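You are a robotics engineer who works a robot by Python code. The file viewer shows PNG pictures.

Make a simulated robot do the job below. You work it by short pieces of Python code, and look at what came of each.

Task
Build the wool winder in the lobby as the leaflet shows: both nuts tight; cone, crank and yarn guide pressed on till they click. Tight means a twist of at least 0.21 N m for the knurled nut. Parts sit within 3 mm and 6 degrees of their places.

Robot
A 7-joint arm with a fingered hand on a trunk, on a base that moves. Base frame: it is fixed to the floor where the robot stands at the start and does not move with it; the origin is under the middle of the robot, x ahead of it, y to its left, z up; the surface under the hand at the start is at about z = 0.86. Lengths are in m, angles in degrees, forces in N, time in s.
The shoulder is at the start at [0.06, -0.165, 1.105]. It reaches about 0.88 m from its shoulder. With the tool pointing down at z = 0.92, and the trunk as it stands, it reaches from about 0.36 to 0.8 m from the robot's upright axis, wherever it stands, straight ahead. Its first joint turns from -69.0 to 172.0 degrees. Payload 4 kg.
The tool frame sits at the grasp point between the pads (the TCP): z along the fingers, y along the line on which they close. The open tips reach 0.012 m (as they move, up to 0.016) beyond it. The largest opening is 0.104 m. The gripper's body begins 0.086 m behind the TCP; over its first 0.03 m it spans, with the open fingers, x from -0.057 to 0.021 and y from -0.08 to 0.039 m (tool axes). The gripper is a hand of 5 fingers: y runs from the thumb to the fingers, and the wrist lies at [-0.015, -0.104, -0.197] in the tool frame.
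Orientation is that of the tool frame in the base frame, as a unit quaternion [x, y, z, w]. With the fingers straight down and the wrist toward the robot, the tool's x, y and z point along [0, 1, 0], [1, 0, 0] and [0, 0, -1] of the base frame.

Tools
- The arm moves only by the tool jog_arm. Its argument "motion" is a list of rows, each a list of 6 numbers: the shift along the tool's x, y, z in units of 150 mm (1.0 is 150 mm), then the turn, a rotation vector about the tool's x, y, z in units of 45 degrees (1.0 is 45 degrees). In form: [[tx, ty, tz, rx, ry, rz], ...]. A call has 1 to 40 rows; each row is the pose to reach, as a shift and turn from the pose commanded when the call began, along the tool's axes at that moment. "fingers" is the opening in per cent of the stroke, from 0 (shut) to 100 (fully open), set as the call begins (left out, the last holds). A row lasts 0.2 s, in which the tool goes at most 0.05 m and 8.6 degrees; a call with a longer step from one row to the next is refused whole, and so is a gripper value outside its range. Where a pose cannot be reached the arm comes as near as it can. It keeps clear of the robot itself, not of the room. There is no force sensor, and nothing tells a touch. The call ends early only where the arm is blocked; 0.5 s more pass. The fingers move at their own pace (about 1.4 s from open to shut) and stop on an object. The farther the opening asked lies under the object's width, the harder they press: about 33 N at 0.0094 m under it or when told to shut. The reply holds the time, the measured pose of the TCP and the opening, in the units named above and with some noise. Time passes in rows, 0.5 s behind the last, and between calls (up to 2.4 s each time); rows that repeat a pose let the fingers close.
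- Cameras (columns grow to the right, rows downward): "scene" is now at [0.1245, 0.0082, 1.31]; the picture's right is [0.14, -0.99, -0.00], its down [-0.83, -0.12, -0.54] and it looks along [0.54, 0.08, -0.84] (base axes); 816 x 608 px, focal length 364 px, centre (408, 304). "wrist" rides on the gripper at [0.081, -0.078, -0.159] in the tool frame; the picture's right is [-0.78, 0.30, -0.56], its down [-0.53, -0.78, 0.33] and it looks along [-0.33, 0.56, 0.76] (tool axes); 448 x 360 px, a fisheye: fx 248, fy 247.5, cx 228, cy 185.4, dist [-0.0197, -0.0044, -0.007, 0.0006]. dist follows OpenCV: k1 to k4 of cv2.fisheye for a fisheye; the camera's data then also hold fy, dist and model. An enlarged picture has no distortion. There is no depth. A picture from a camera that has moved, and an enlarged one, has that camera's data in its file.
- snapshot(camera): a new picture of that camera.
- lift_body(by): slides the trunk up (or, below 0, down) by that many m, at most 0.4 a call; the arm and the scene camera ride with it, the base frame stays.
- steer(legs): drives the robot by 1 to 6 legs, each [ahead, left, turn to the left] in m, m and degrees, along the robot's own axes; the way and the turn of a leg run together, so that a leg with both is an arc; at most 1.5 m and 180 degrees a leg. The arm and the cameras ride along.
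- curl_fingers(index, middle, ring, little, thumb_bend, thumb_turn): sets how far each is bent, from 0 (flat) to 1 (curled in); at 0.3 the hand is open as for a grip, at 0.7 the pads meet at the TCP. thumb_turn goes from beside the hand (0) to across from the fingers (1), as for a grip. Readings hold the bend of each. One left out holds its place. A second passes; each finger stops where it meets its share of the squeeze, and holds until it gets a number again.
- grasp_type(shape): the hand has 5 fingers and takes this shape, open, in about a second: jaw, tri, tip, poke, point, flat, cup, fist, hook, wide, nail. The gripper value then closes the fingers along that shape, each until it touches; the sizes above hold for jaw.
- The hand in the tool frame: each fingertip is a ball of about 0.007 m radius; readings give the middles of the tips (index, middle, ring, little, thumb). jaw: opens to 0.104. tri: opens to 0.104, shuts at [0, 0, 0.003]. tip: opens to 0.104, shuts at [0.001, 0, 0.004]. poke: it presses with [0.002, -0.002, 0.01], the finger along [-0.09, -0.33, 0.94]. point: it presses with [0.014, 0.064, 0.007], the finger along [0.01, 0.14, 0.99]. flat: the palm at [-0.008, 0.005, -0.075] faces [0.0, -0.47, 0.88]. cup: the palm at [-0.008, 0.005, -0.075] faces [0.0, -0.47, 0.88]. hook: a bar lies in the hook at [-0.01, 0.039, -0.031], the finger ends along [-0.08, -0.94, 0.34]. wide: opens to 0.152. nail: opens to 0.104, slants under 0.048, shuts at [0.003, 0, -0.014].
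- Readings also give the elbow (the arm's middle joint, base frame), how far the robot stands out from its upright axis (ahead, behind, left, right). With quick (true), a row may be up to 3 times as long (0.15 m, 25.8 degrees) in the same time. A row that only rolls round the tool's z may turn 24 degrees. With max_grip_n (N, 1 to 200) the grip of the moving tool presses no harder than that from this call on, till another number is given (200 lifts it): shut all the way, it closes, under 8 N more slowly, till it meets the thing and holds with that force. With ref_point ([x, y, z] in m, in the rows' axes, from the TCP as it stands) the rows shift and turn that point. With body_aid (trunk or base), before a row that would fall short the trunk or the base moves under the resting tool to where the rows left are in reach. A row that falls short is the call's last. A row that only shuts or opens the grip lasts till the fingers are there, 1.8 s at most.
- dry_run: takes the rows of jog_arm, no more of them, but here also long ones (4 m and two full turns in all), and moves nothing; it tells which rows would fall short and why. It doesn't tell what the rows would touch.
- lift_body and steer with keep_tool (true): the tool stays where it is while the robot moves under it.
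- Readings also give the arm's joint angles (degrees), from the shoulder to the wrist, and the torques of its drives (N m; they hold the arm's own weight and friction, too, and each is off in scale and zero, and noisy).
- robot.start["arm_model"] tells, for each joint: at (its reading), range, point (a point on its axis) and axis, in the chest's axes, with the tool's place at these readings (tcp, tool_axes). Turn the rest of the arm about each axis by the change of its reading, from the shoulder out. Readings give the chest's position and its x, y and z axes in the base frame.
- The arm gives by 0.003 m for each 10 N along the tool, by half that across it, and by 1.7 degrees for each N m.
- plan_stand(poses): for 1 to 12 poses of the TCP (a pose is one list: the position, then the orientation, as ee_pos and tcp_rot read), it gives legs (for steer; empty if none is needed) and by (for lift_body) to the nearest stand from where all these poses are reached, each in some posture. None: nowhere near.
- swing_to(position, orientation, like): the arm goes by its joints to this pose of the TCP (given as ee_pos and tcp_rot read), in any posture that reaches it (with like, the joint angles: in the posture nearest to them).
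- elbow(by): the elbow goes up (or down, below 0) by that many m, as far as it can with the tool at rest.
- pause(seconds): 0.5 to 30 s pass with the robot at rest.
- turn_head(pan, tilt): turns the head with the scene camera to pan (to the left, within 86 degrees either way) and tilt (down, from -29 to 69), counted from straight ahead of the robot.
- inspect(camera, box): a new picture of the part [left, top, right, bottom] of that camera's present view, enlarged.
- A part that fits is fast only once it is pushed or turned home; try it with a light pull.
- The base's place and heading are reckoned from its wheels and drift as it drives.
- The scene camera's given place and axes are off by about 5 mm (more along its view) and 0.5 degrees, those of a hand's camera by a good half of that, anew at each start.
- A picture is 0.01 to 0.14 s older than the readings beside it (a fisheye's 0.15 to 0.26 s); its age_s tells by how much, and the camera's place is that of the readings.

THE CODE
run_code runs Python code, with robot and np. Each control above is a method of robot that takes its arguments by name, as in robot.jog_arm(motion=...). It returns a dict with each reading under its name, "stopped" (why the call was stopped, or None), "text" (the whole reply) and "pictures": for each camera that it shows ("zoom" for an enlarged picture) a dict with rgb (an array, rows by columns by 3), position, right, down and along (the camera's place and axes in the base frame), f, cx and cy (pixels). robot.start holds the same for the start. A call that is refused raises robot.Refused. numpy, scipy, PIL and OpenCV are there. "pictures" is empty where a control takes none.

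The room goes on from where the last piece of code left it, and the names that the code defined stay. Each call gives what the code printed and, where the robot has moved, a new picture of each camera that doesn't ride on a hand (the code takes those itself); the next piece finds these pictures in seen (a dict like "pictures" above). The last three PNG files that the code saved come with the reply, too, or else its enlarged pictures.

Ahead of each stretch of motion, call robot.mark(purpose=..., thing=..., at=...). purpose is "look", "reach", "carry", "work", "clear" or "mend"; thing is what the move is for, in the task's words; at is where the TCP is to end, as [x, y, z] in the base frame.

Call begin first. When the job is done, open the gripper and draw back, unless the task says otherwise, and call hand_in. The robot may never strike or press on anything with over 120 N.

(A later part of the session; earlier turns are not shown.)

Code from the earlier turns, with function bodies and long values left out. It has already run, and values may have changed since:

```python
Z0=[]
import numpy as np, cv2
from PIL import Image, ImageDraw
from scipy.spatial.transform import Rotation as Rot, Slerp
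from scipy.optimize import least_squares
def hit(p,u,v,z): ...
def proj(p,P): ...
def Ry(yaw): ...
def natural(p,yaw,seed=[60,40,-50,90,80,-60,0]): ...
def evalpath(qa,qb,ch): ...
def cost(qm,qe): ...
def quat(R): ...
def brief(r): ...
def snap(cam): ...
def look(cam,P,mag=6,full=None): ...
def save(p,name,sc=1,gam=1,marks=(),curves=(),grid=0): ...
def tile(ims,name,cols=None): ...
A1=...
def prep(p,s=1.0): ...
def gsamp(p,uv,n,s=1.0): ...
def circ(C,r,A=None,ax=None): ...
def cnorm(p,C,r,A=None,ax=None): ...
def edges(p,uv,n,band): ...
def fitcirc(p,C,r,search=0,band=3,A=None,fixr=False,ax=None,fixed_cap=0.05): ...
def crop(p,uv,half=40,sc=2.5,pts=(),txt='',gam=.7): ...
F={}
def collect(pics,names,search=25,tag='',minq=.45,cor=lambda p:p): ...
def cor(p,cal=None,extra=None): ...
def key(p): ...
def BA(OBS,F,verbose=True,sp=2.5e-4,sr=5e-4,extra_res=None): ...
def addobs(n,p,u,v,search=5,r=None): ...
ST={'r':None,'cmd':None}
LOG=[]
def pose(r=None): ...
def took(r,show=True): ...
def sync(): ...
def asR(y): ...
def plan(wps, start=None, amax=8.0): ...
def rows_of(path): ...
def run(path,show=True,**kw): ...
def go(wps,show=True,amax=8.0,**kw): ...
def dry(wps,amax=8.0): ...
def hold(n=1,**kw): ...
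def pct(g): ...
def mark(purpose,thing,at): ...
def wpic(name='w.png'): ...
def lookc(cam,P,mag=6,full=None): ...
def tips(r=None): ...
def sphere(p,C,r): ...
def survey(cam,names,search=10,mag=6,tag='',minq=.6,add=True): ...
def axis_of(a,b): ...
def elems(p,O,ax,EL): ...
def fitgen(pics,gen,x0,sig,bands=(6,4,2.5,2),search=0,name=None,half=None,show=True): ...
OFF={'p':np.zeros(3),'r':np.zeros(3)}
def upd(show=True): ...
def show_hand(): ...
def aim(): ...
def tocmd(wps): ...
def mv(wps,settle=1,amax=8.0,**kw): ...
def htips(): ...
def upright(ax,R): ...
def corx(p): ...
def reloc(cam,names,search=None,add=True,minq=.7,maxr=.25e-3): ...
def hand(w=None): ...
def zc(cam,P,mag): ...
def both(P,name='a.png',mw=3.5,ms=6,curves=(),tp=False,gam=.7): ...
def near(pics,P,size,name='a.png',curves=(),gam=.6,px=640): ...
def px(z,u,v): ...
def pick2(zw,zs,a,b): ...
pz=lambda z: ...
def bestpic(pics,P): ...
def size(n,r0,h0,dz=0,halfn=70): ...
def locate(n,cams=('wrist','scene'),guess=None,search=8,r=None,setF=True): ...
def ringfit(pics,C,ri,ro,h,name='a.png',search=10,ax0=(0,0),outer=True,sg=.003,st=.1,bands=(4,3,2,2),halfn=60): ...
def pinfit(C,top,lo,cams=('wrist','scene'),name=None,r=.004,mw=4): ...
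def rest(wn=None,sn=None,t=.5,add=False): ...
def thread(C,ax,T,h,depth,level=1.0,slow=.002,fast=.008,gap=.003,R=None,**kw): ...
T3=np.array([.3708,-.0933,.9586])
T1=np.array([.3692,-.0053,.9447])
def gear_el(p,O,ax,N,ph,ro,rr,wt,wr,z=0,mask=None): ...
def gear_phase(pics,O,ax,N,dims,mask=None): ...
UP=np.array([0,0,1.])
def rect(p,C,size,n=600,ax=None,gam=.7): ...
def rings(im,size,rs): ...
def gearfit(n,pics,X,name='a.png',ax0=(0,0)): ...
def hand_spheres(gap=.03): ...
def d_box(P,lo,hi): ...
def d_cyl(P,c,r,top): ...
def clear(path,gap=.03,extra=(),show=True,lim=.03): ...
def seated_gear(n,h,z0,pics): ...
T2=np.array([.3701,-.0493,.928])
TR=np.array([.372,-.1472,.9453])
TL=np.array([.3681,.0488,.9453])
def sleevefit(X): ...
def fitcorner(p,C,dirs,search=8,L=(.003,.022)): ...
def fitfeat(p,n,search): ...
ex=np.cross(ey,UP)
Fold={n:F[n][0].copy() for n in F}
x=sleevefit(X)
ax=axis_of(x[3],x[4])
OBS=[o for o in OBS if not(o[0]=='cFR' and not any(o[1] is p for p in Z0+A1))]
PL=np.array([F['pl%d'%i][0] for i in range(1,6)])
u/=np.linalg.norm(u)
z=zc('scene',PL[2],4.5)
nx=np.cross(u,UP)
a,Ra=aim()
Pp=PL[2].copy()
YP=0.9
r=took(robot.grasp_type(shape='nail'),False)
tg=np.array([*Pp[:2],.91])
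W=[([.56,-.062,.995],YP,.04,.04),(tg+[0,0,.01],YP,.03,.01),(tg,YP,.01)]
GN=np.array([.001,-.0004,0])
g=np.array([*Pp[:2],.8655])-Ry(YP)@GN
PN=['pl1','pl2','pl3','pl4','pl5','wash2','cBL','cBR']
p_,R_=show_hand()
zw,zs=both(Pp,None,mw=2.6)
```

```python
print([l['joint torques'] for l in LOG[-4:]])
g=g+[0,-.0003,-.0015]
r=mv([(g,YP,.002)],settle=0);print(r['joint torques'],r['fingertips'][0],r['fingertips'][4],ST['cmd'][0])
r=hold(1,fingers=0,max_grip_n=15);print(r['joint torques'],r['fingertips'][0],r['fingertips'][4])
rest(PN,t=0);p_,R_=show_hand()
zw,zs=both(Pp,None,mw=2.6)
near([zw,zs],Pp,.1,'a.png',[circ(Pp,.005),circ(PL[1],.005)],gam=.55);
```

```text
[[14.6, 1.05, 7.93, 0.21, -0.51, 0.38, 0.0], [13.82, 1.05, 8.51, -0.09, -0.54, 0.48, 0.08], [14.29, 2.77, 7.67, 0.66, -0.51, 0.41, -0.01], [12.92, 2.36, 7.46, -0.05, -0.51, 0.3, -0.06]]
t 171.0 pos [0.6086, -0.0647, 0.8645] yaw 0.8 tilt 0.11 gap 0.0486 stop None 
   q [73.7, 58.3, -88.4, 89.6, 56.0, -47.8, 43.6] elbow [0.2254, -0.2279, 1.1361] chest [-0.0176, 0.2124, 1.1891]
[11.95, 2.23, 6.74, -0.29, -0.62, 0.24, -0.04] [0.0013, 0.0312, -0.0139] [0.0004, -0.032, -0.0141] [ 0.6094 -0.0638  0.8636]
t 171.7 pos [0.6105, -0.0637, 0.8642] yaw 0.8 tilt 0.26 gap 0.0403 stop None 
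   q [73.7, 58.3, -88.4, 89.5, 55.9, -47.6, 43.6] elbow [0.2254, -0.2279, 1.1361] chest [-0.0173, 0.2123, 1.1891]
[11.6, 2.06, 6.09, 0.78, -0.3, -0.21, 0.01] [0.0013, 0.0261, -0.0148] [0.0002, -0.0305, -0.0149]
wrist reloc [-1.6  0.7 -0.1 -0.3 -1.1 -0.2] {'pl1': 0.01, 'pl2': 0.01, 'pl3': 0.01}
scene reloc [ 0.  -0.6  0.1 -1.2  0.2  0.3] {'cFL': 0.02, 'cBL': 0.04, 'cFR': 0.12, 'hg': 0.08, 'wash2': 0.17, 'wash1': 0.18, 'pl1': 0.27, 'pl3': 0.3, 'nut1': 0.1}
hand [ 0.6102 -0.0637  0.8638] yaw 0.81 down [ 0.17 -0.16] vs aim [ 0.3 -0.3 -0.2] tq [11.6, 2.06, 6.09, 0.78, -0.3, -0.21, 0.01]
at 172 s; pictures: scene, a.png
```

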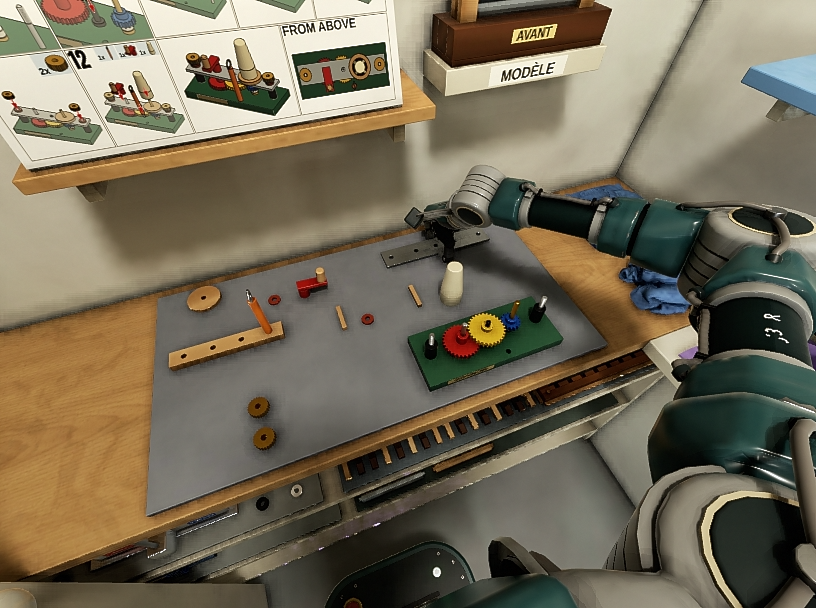

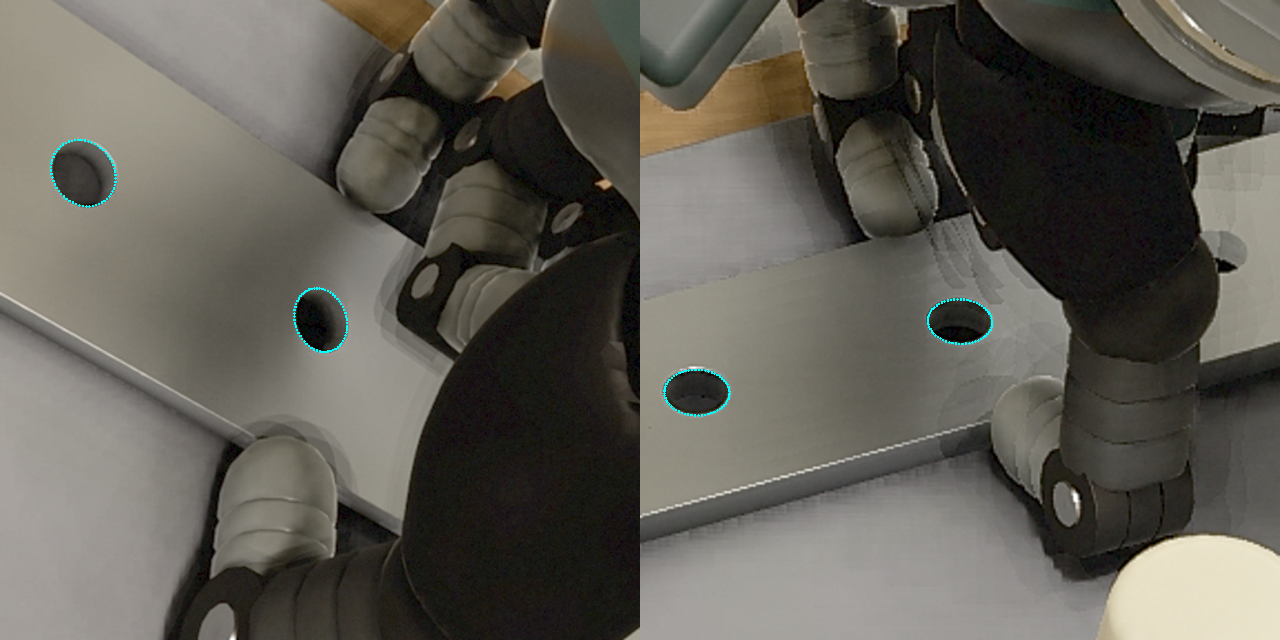

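```python
mark('carry','top plate',g+[0,0,.014])
r=mv([(g+[0,0,.004],YP,.002),(g+[0,0,.014],YP,.005)],settle=0);print(r['joint torques'],r['fingertips'][0],r['fingertips'][4])
SN=['cFL','cBL','cFR','hg','wash2','wash1','nut1']
rest(['wash2','cBL','cBR','cFL']);p_,R_=show_hand();print(ST['r']['fingertips'])
zw=zc('wrist',Pp+[0,0,.012],2.2);zs=zc('scene',Pp+[0,0,.012],4.5)
cv=[circ(P+[0,0,.0125],.005) for P in PL]
save(zw,'a.png',2,.6,curves=cv);save(zs,'b.png',1.4,.6,curves=cv);
```

```text
t 173.0 pos [0.6098, -0.0658, 0.8783] yaw 0.8 tilt 0.11 gap 0.0394 stop None 
   q [74.8, 58.9, -87.7, 90.6, 57.1, -49.3, 42.8] elbow [0.2271, -0.231, 1.139] chest [-0.0171, 0.212, 1.1891]
[15.36, 1.54, 8.99, 0.7, -0.63, 0.54, 0.05] [0.0026, 0.0253, -0.0144] [0.0006, -0.0275, -0.0141]
wrist reloc [0. 0. 0. 0. 0. 0.] {}
scene reloc [ 0.1  0.  -0.  -0.  -0.  -0. ] {'cFL': 0.03, 'cBL': 0.04, 'cFR': 0.01, 'hg': 0.02, 'wash2': 0.05, 'wash1': 0.03, 'nut1': 0.01}
hand [ 0.6096 -0.0641  0.8781] yaw 0.76 down [ 0.15 -0.16] vs aim [-0.3 -0.7  0.1] tq [14.84, 1.6, 8.65, 0.51, -0.64, 0.53, 0.03]
[[0.0026, 0.0253, -0.0144], [-0.009, -0.0026, -0.0582], [-0.0248, -0.0044, -0.0659], [-0.0374, -0.0069, -0.069], [0.0006, -0.0275, -0.0141]]
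at 174 s; pictures: scene, a.png, b.png
```

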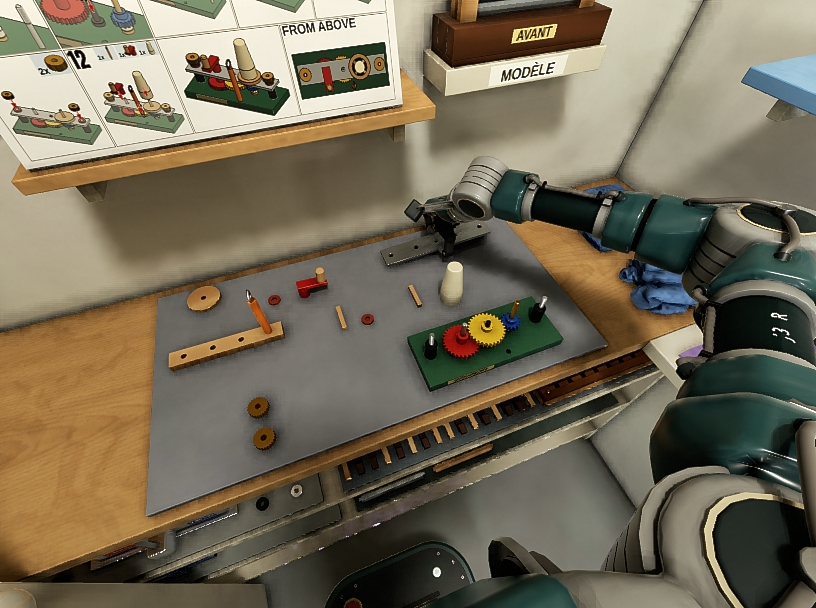

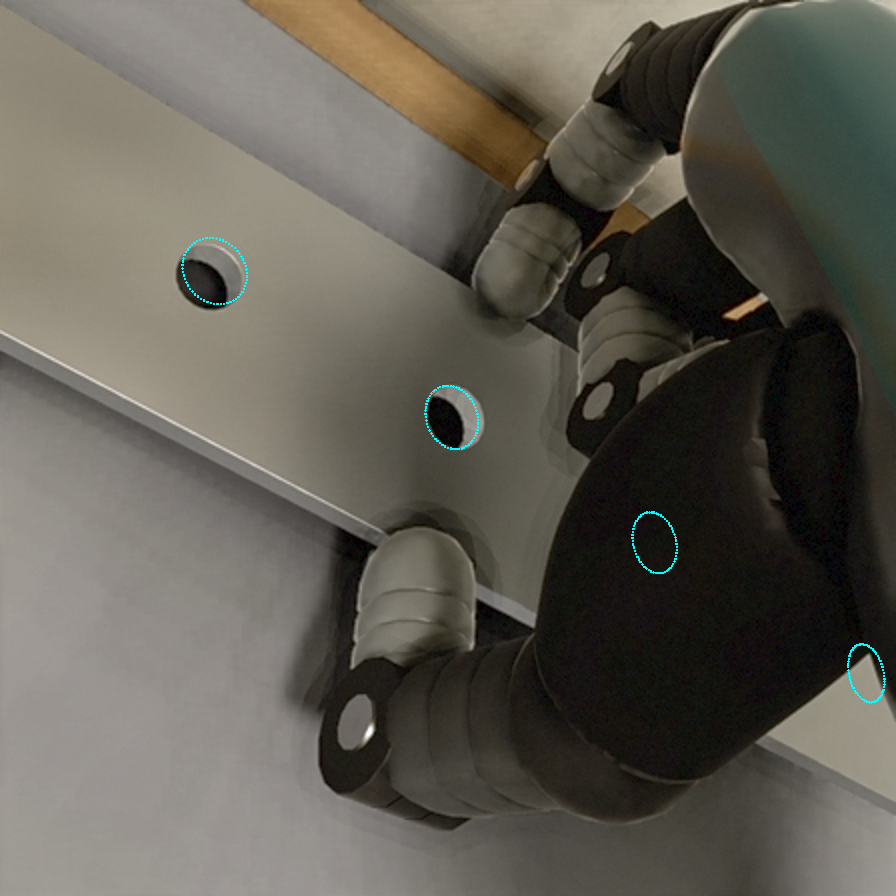

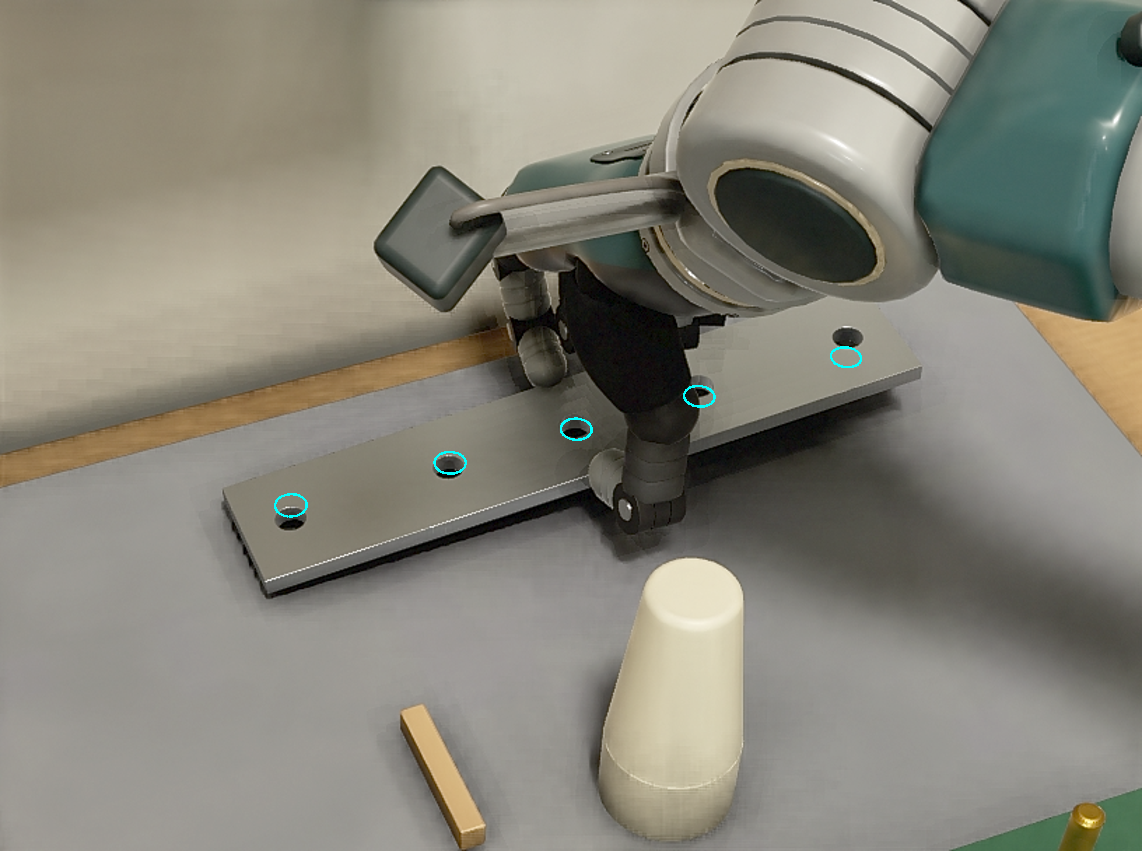

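```python
HY=np.array([.098,.044,0,-.044,-.098])
def plateR(x): return Rot.from_euler('xyz',x[3:6]).as_matrix()
def platefit(C,e0,holes_w=(0,1,2),holes_s=(0,1,2,3,4),search=22,name='a.png'):
    R0=Rot.from_euler('xyz',e0).as_matrix();ob=[];ims=[]
    for cam,hs in (('wrist',holes_w),('scene',holes_s)):
        for i in hs:
            P=C+R0@[0,HY[i],0];z=zc(cam,P,5 if cam=='wrist' else 6);f=fitcirc(z,P,.00495,search,ax=R0[:,2])
            if f is None: continue
            ok=f['q']>.6 and abs(f['r']-.00495)<.0005
            hf=int(max(30,.9*np.ptp(f['E'],axis=0).max()));ims.append(crop(z,f['uv'],hf,70/hf,f['E'] if ok else [],'%d r%.2f q%.2f'%(i,f['r']*1e3,f['q'])))
            if ok: ob.append((z,i,f['uv']))
    def res(x): return np.concatenate([(proj(z,x[:3]+plateR(x)@[0,HY[i],0])-uv)/z['f']*np.linalg.norm(x[:3]-z['position'])*1e3 for z,i,uv in ob])
    x0=np.r_[C,e0];S=least_squares(lambda x:np.r_[res(x)/.1,(x-x0)/[.005,.005,.005,.2,.02,.2]],x0,x_scale=1e-3);x=S.x
    print('holes',len(ob),'res',np.abs(res(x)).max().round(2),'sd',(np.sqrt(np.diag(np.linalg.inv(S.jac.T@S.jac)))*1e3).round(2))
    # roll about the long axis from the long edges
    pics=[zc('wrist',x[:3]+plateR(x)@[0,.045,0],2.4),zc('scene',x[:3]+plateR(x)@[0,.05,0],6)]
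    def gen(y,k,p):
        R=plateR(np.r_[x[:4],y[0],x[5]]);UV=[];N=[]
        for s,z in ((1,.0003),(-1,-.0057)):
            uv=proj(p,x[:3]+np.array([[s*.022,t,z] for t in np.linspace(.025,.08 if k==0 else .105,30)])@R.T);t=uv[-1]-uv[0];t/=np.linalg.norm(t);UV.append(uv);N.append(np.tile([t[1],-t[0]],(30,1)))
        return np.concatenate(UV),np.concatenate(N)
    y,im2=fitgen(pics,gen,[x[4]],[.1],bands=(6,4,3,2),show=False);x[4]=y[0]
    T=Image.new('RGB',(1200,740))
    for k,i in enumerate(ims): T.paste(i,(140*k,0))
    T.paste(im2[0],(0,140));T.paste(im2[1],(600,140));T.save(name)
    print('plate',x[:3].round(4),'tilt along %.2f roll %.2f yaw %.2f'%tuple(np.degrees(x[3:6])));return x
x=platefit(Pp+[0,0,.0135],[-.08,0,.016],(0,1,2),(0,1,2,4))
print('in hand',R_.T@(x[:3]-p_))
```

```text
holes 7 res 0.62 sd [ 0.1   0.05  0.12  1.51 20.    1.98]
plate [ 0.6096 -0.0617  0.8884] tilt along -4.34 roll 1.75 yaw 0.92
in hand [ 0.0023  0.0001 -0.0103]
at 174 s; pictures: a.png
```

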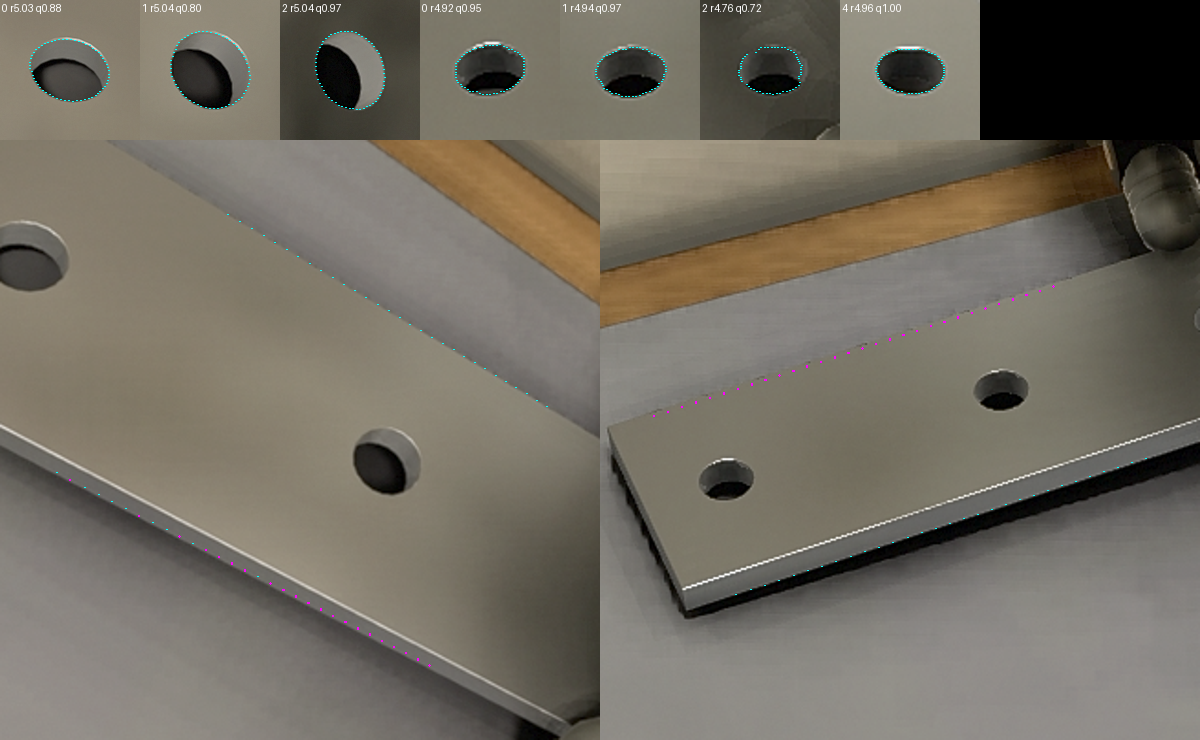

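```python
rest(['wash2'],t=1.0);p_,R_=hand();print(ST['r']['fingertips'])
x2=platefit(x[:3],x[3:6],(0,1,2),(0,1,4),search=14);print('in hand',R_.T@(x2[:3]-p_))
```

```text
wrist reloc [0. 0. 0. 0. 0. 0.] {}
scene reloc [ 0.  0. -0.  0. -0.  0.] {'cFL': 0.02, 'cBL': 0.04, 'cFR': 0.01, 'hg': 0.02, 'wash2': 0.07, 'wash1': 0.03, 'nut1': 0.02}
[[0.0026, 0.0253, -0.0144], [-0.009, -0.0026, -0.0582], [-0.0248, -0.0044, -0.0659], [-0.0374, -0.0069, -0.069], [0.0006, -0.0275, -0.0141]]
holes 6 res 0.53 sd [ 0.1   0.05  0.13  1.52 20.    2.04]
plate [ 0.6096 -0.0617  0.8884] tilt along -4.43 roll -0.26 yaw 0.77
in hand [ 0.0023  0.     -0.0103]
at 175 s; pictures: scene, a.png
```

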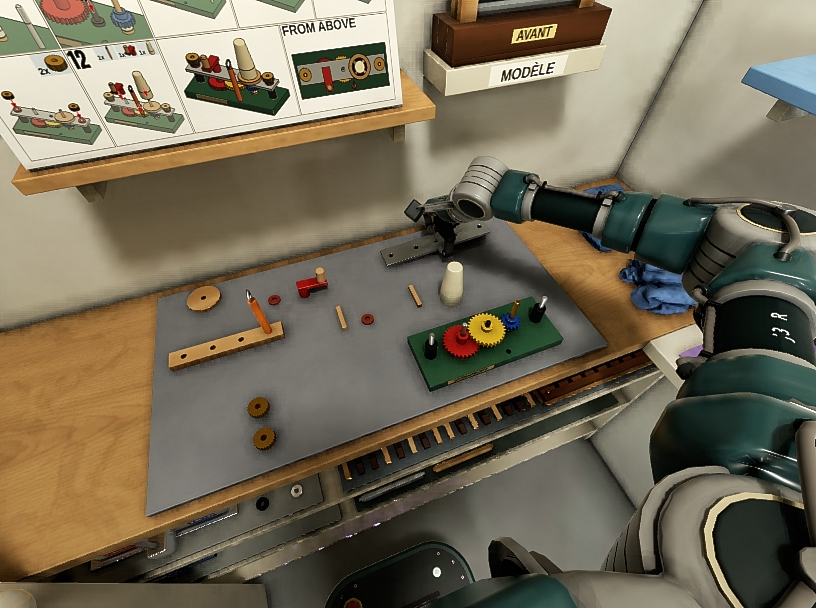

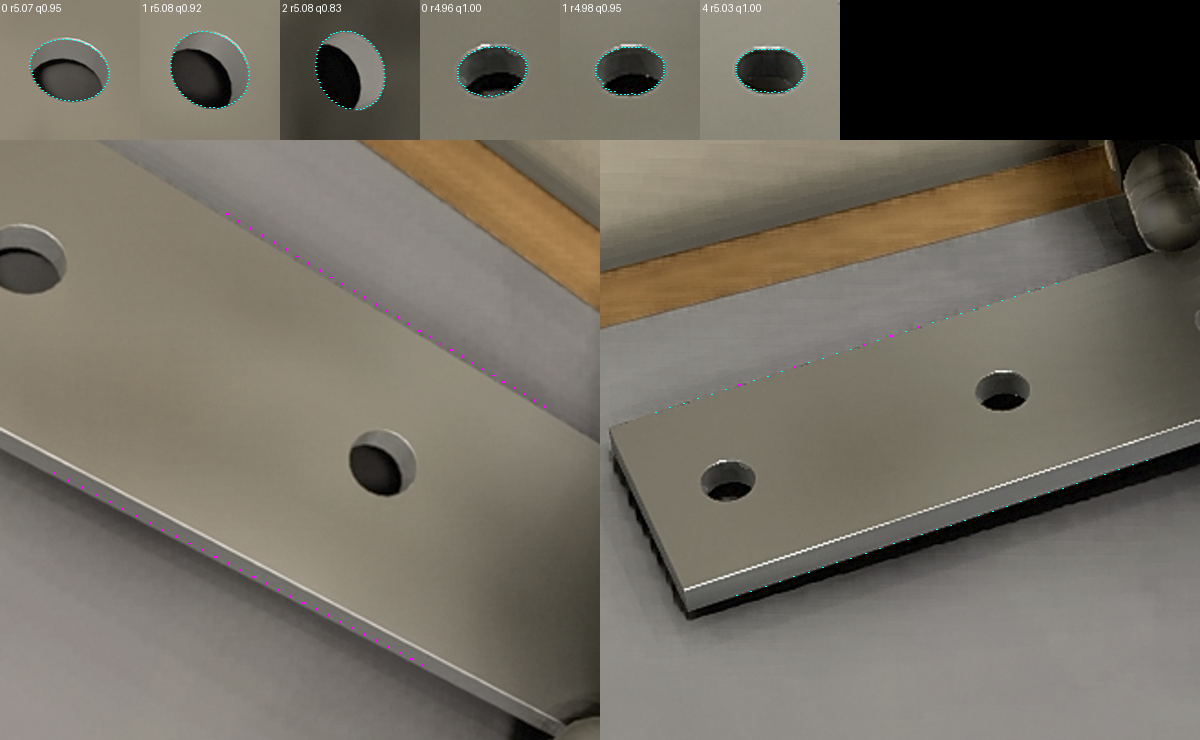

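```python
x=x2.copy();x[4]=0.01
Rph=R_.T@plateR(x);cph=R_.T@(x[:3]-p_)
BY=np.arctan2(ex[1],ex[0]);Rb=Rot.from_euler('z',BY).as_matrix();Cb=(TL+TR)/2
def handfor(C,Rp): Rn=Rp@Rph.T;return C-Rn@cph,Rn
tg,Rn=handfor(np.array([Cb[0],Cb[1],.9587+.012]),Rb)
a,Ra=aim()
W=[(a+[-.015,0.002,.105],Rn,.02,.035),(tg+[0.01,0,.025],Rn,.03,.015),(tg+[0,0,.004],Rn,.012),(tg,Rn,.003)]
pls=[(xx,yy,-.007,.005) for xx in np.linspace(-.112,.112,16) for yy in(-.02,0,.02)]
clear(plan(W),.05,extra=pls);dry(tocmd(W))
mark('carry','top plate',tg)
mv(W,settle=0);print(ST['r']['fingertips'])
WN=['cFL','cBL','cFR','cBR','hg','wash2','wash1','nut1','nut2','rk']
tile(rest(),'c.png',8);p_,R_=upd()
Rp=R_@Rph;C=p_+R_@cph
zw=zc('wrist',C,2.2);zs=zc('scene',C,3.6)
cv=[circ(C+Rp@[0,t,0],.005) for t in HY]
save(zw,'a.png',2,.6,curves=cv);save(zs,'b.png',1.4,.6,curves=cv);
```

```text
clearance mm (row, sphere): {'wall': (23, 0, 23), 'cone': (16, 7, 21), 'sL': (24, 15, 81), 'h1': (21, 15, 69), 'h3': (1, 15, 54), 'sR': (10, 15, 42)} of 16
every row is in reach
fingertips at the last pose, as now bent (base frame): [[0.395, -0.051, 0.974], [0.366, -0.066, 1.017], [0.365, -0.082, 1.023], [0.363, -0.095, 1.026], [0.341, -0.053, 0.973]]
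t 178.2 pos [0.3706, -0.0522, 0.9596] yaw 0.8 tilt 4.42 gap 0.0375 stop None 
   q [74.8, 96.5, -83.6, 140.6, 56.4, -55.1, 55.7] elbow [0.0218, -0.2884, 1.1986] chest [-0.0196, 0.2123, 1.1878]
[[0.0026, 0.0253, -0.0144], [-0.009, -0.0026, -0.0582], [-0.0248, -0.0044, -0.0659], [-0.0374, -0.0069, -0.069], [0.0006, -0.0275, -0.0141]]
wrist reloc [-1.6  1.1 -0.4 -1.4 -0.8  0.6] {'cFL': 2.23, 'cFR': 0.21, 'hg': 0.21, 'wash2': 0.09, 'wash1': 0.12, 'rk': 0.02}
scene reloc [ 0.   0.  -0.   0.1  0.  -0.1] {'cFL': 0.05, 'cBL': 0.04, 'hg': 0.01, 'wash2': 0.07, 'wash1': 0.03, 'nut1': 0.01}
hand [ 0.3708 -0.0521  0.9603] yaw 0.73 down [0.66 4.13] off [ 1.  -1.   0.5] [-0.26  0.28 -0.16]
at 179 s; pictures: scene, c.png, a.png, b.png
```

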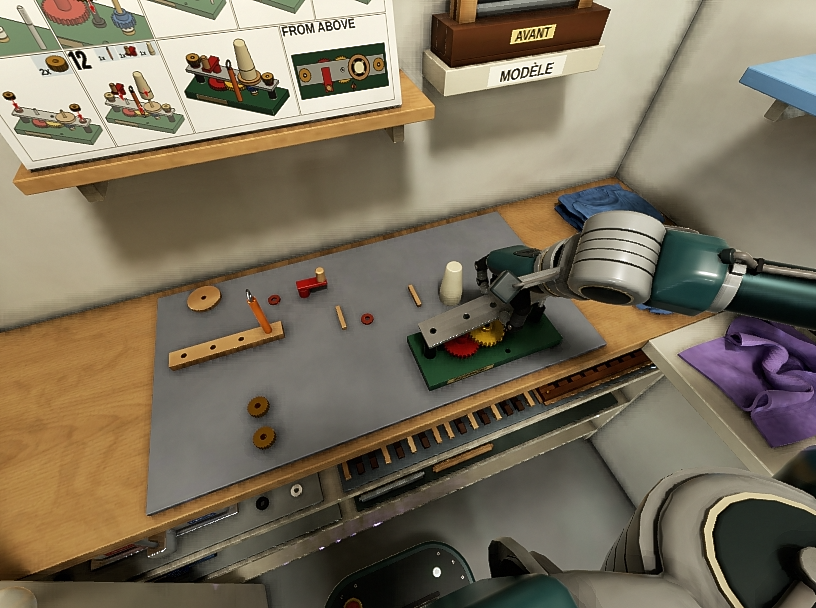

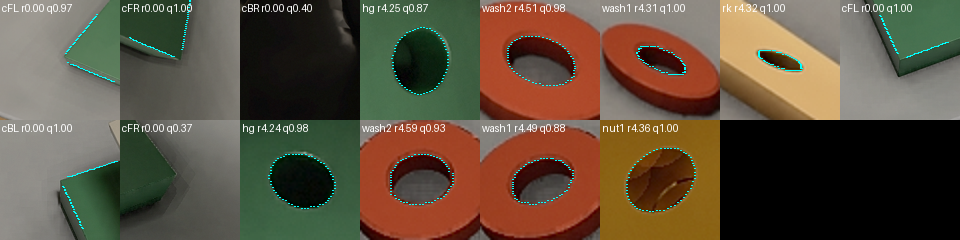

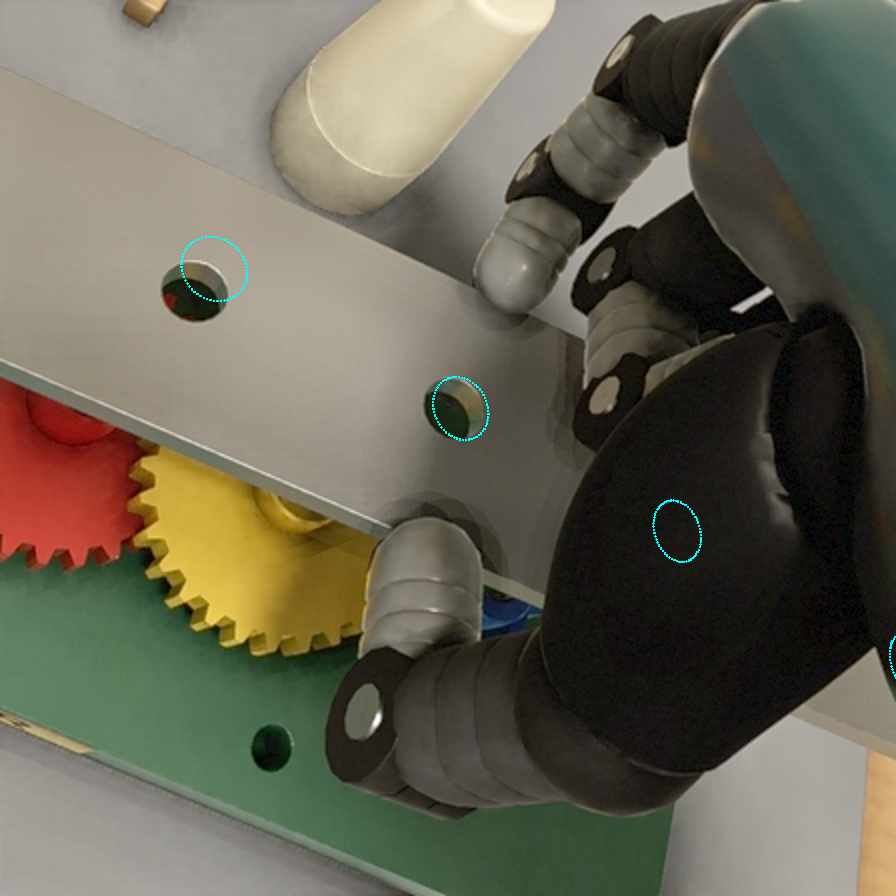

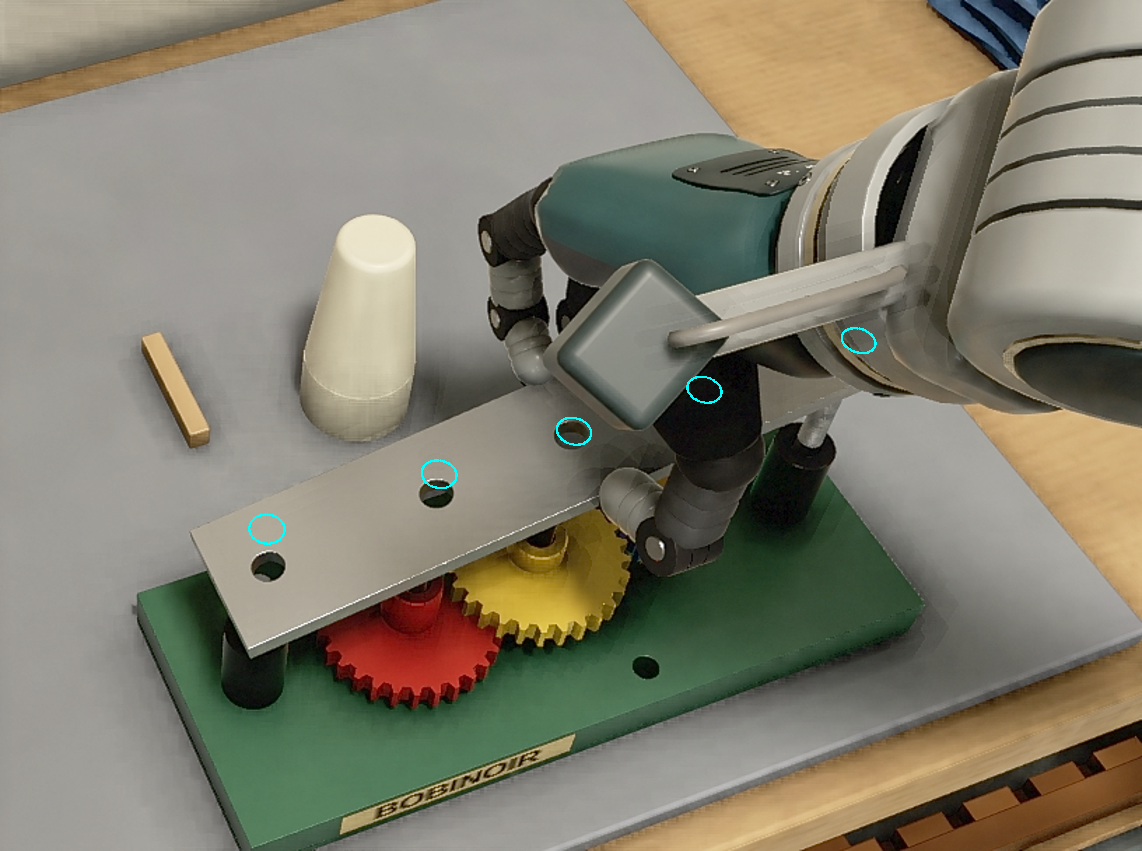

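```python
WN=['cFR','hg','wash2','wash1','nut1','rk']
reloc('wrist',WN,add=False);p_,R_=upd()
z1=zc('scene',C+Rp@[0,.098,0],6)
P1=hit(zs,268/1.4,567/1.4,.955);P2=hit(zs,436/1.4,493/1.4,.963);print(P1,P2)
x=platefit(C+[0,0,-.0005],[-.16,0,BY],(0,1,2),(0,1,2),search=25);print('in hand',R_.T@(x[:3]-p_))
Rp=plateR(x)
for t,T in zip(HY,(TL,T1,T2,T3,TR)): print(((x[:3]+Rp@[0,t,-.0057]-T)*1e3).round(1))
```

```text
wrist reloc [-1.8  1.1 -0.6 -1.7 -0.3  0.7] {'cFR': 0.07, 'hg': 0.09, 'wash2': 0.1, 'wash1': 0.1, 'rk': 0.05}
hand [ 0.3706 -0.052   0.9604] yaw 0.70 down [0.66 4.1 ] off [ 0.9 -0.9  0.6] [-0.28  0.28 -0.18]
[0.3667 0.0474 0.955 ] [ 0.3691 -0.0061  0.963 ]
holes 6 res 0.11 sd [ 0.17  0.09  0.29  4.4  20.    4.27]
plate [ 0.3707 -0.0499  0.9693] tilt along -9.83 roll 0.99 yaw 1.44
in hand [ 0.0027  0.0002 -0.0087]
[-0.2 -3.2  1.6]
[ 0.2 -2.2 11.5]
[ 0.5 -1.6 35.7]
[ 1.  -0.9 12.6]
[ 1.3 -0.2 35.1]
at 179 s; pictures: a.png
```

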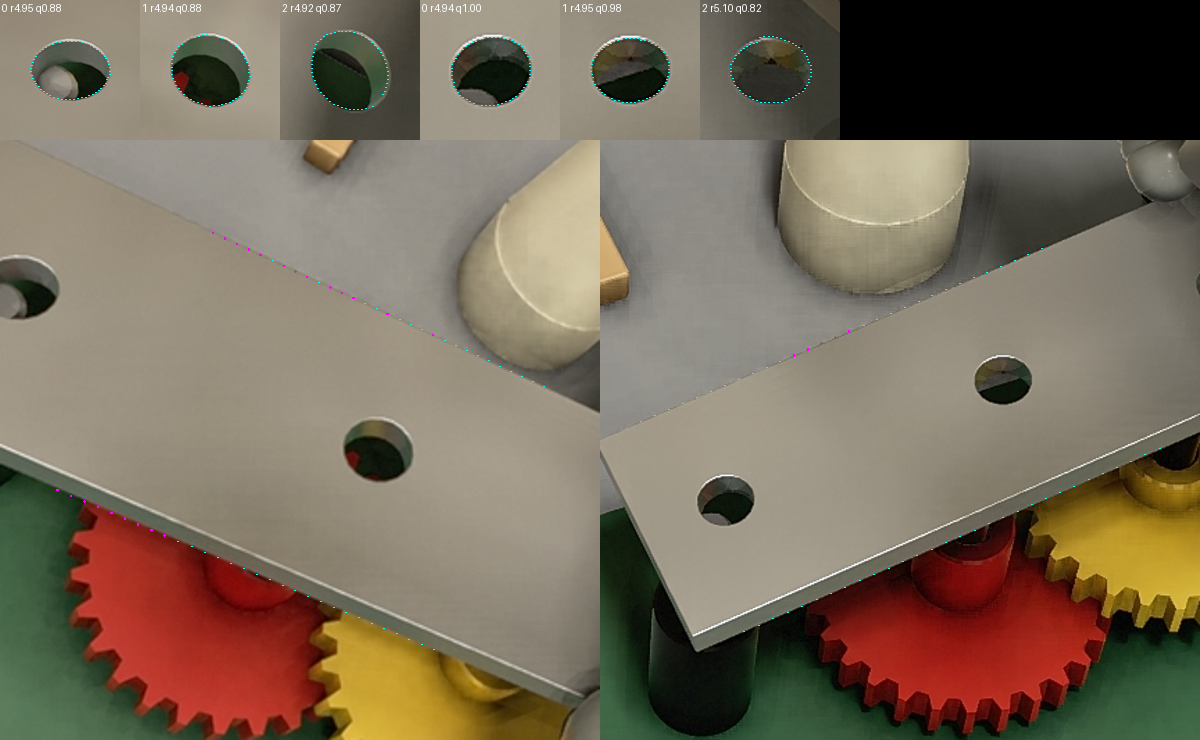

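```python
print(x, cph, Rph)
print(hand())
print(ST.keys())
```

```text
[ 0.3707 -0.0499  0.9693 -0.1716  0.0173  0.0252] [ 0.0023  0.     -0.0103] [[ 0.0002  0.9972  0.0744]
 [ 0.9999 -0.0012  0.0126]
 [ 0.0126  0.0744 -0.9971]]
(array([ 0.3706, -0.052 ,  0.9604]), array([[-0.0131,  0.9998,  0.0115],
       [ 0.9974,  0.0123,  0.0716],
       [ 0.0715,  0.0124, -0.9974]]))
dict_keys(['r', 'cmd'])
at 179 s; pictures: none, as the robot has not moved
```

```python
print(ST['cmd'])
print(ST['r']['text'][:2500])
print(OFF)
zw=look('wrist'); zs=look('scene')
save(zw,'w.png',2); save(zs,'s.png',1.3)
```

```text
(array([ 0.3697, -0.0512,  0.9598]), array([[-0.0167,  0.9997,  0.0162],
       [ 0.997 ,  0.0154,  0.0765],
       [ 0.0762,  0.0174, -0.9969]]))
t: 178.7
ee_pos: [0.3707, -0.0522, 0.9599]
tcp_rot: [0.702, 0.712, 0.031, -0.023]
finger_gap: 0.0367
shape: nail
bend: [0.65, 1.0, 1.0, 1.0, 0.44, 1.0]
fingertips: [[0.0012, 0.0256, -0.0129], [-0.009, -0.0026, -0.0582], [-0.0248, -0.0044, -0.0659], [-0.0374, -0.0069, -0.069], [0.0014, -0.0275, -0.0141]]
joint angles: [74.8, 96.5, -83.6, 140.6, 56.5, -55.1, 55.6]
joint torques: [4.74, 2.64, 6.82, 0.2, -0.72, 0.58, 0.02]
elbow: [0.0218, -0.2884, 1.1986]
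trunk travel left (down, up): [-0.684, 0.226]
robot x, y, heading: [-0.0218, 0.2152, 0.2]
stands out: [0.456, 0.24, 0.24, 0.578]
chest position: [-0.0197, 0.2123, 1.1878]
chest axes: [[1.0, 0.0015, -0.001], [-0.0014, 1.0, 0.0037], [0.001, -0.0037, 1.0]]
head pan, tilt: [-20.0, 51.9]
{'p': array([ 0.0009, -0.0009,  0.0006]), 'r': array([-0.0049,  0.0049, -0.0032])}
Traceback (most recent call last):
  File "code99", line 4, in <module>
    zw=look('wrist'); zs=look('scene')
TypeError: look() missing 1 required positional argument: 'P'
at 179 s; pictures: none, as the robot has not moved
```

```python
zw=snap('wrist'); zs=snap('scene')
save(zw,'w.png',2); save(zs,'s.png',1.3)
```

```text
at 179 s; pictures: w.png, s.png
```

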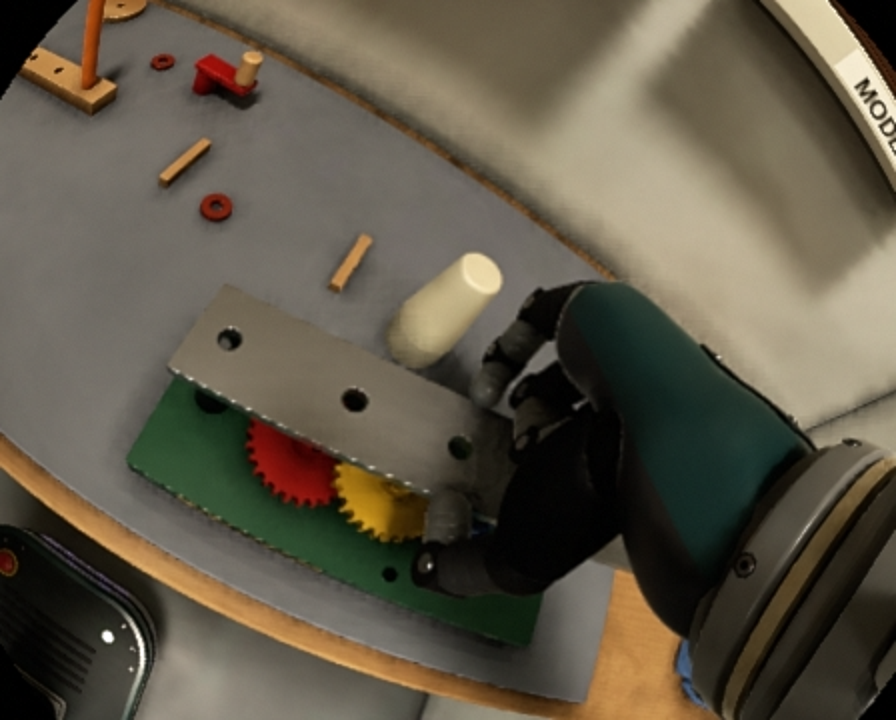

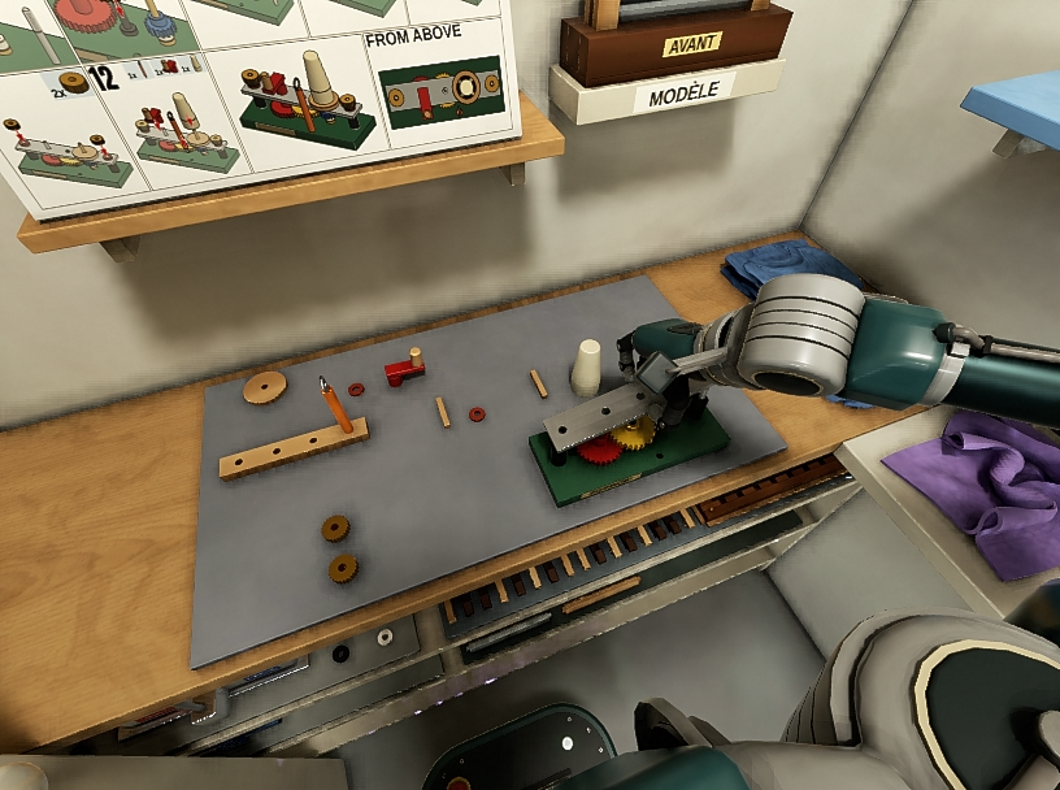

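```python
print(TL,T1,T2,T3,TR,HY)
Rp=plateR(x)
print(Rp)
hL=x[:3]+Rp@np.array([0,0.098,0]) 
print(hL)
both(TL,'b.png',mw=4,ms=6,curves=[circ(TL,0.004)])
x2=platefit(x[:3],x[3:]) if False else None
import inspect as _i
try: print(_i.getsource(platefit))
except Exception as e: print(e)
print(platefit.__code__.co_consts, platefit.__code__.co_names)
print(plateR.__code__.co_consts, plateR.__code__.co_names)
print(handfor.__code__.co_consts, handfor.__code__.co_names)
```

```text
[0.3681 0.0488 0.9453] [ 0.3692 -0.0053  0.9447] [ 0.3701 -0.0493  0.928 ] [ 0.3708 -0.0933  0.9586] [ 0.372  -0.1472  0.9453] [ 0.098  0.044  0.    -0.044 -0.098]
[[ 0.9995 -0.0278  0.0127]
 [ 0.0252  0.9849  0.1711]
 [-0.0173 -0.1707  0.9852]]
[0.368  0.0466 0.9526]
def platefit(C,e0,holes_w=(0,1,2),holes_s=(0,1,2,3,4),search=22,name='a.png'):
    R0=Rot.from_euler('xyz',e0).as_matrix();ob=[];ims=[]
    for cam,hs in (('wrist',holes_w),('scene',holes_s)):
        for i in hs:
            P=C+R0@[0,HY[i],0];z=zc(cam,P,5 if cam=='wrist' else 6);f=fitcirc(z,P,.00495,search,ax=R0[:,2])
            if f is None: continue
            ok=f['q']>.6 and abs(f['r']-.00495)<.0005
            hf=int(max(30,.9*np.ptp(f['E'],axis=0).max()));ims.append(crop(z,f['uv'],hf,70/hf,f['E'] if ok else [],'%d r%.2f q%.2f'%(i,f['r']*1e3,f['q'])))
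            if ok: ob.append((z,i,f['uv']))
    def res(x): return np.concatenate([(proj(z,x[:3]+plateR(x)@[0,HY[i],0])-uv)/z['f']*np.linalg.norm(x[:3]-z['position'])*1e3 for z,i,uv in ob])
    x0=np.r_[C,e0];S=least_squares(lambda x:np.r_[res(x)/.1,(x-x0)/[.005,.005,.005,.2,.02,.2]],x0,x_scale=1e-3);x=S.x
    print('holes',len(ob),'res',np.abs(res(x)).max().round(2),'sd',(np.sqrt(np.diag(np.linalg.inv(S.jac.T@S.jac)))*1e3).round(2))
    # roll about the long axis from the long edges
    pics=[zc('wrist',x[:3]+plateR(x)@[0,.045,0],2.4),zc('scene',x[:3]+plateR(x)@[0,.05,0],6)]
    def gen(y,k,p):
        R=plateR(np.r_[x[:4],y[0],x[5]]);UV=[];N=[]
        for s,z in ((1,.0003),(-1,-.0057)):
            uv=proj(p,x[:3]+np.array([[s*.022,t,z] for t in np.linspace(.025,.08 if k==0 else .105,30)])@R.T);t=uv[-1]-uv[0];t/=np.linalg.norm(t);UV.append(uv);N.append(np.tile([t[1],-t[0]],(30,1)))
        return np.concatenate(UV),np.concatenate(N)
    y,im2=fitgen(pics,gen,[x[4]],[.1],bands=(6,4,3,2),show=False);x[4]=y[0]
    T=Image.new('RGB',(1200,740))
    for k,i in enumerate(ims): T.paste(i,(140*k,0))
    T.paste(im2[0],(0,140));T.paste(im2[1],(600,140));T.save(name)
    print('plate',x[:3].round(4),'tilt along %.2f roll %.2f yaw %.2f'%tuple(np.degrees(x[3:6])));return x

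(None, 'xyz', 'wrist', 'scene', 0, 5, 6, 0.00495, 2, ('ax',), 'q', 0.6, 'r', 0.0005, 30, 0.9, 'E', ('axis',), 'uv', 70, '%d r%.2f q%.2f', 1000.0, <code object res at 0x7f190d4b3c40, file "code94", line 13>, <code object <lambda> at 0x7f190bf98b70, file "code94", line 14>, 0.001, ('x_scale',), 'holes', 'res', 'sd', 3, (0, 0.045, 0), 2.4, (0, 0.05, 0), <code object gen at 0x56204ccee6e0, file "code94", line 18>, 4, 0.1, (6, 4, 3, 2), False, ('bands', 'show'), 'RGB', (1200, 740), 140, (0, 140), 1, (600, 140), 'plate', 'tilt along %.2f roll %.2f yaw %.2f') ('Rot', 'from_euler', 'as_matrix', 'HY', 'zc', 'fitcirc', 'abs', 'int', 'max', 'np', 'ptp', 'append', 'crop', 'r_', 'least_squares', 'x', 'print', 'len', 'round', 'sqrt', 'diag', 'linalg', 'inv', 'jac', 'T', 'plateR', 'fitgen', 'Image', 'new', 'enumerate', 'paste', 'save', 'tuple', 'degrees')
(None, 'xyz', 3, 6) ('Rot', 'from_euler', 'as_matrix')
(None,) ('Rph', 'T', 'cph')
at 179 s; pictures: b.png
```

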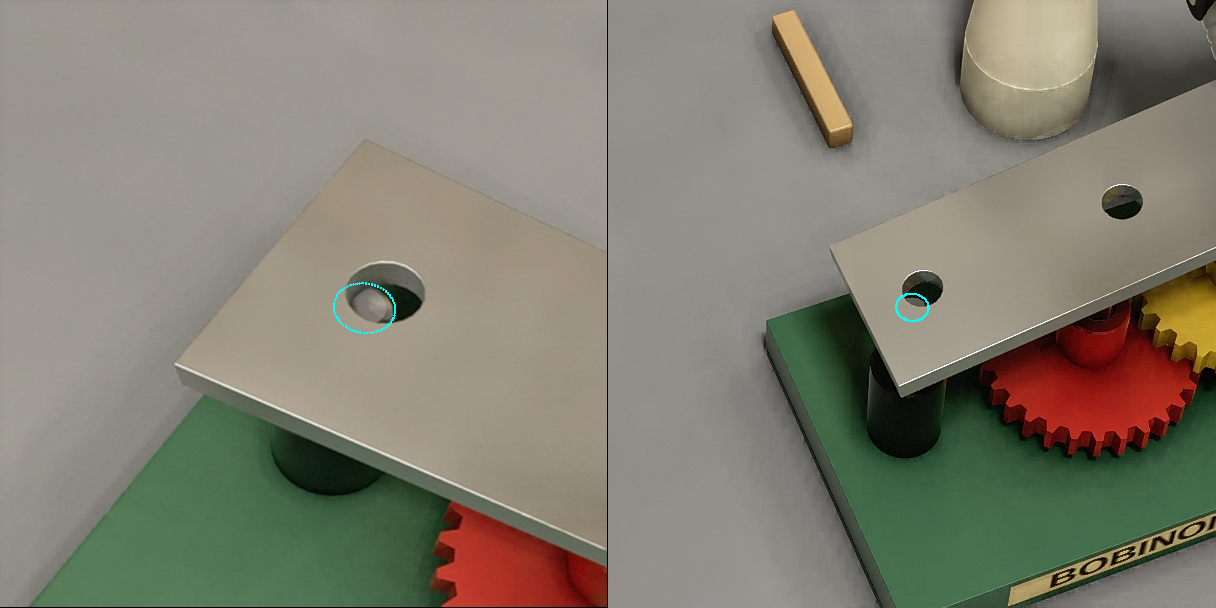

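```python
p_,R_=hand()
Rn=Rot.from_euler('z',-0.3,degrees=True).as_matrix()@R_
tgt=p_+np.array([-0.00055,0.0002,-0.0075])
mark('carry','top plate',tgt)
r=mv([(tgt,Rn,.003)],settle=0,amax=1.5)
rest();upd()
x=platefit(x[:3]+[-.0005,.0002,-.0075],[np.radians(-6.5),x[4],np.radians(1.14)])
def pstat():
    global Rph,cph
    p_,R_=hand();Rp=plateR(x);Rph=R_.T@Rp;cph=R_.T@(x[:3]-p_);print('in hand',cph.round(4))
    for n,T,h in zip(('sL','steel','black','brass','sR'),(TL,T1,T2,T3,TR),HY):
        print(n,((x[:3]+Rp@[0,h,-.006]-T)*1e3).round(1),'top',((x[:3]+Rp@[0,h,0]-T)*1e3).round(1))
pstat()
```

```text
t 179.5 pos [0.3686, -0.0519, 0.9514] yaw 0.8 tilt 4.42 gap 0.0367 stop None 
   q [73.8, 96.3, -84.6, 140.7, 54.3, -54.2, 56.8] elbow [0.0223, -0.2905, 1.1959] chest [-0.0197, 0.2124, 1.1878]
wrist reloc [-0.8  1.1 -0.1 -1.4 -1.1 -1.3] {'cFR': 0.05, 'hg': 0.06, 'wash2': 0.11, 'wash1': 0.09, 'rk': 0.05}
scene reloc [ 0.  0. -0. -0. -0. -0.] {'cFL': 0.05, 'cBL': 0.01, 'hg': 0.01, 'wash2': 0.07, 'wash1': 0.03, 'nut1': 0.0}
hand [ 0.3693 -0.051   0.9526] yaw 0.71 down [0.65 4.13] off [ 0.1 -0.   0.3] [-0.25  0.29  0.12]
holes 6 res 0.13 sd [ 0.14  0.07  0.24  3.8  20.    3.03]
plate [ 0.3695 -0.0491  0.9613] tilt along -5.81 roll 1.09 yaw 1.46
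in hand [ 0.0025  0.0004 -0.0085]
sL [-1.3 -1.1  0.1] top [-1.2 -0.5  6. ]
steel [-1.  -0.7  6.2] top [-0.9 -0.1 12.1]
black [-0.7 -0.4 27.3] top [-0.6  0.2 33.3]
brass [-0.2 -0.2  1.2] top [-0.1  0.4  7.1]
sR [ 0.1  0.  19.9] top [ 0.2  0.6 25.9]
at 180 s; pictures: scene, a.png
```

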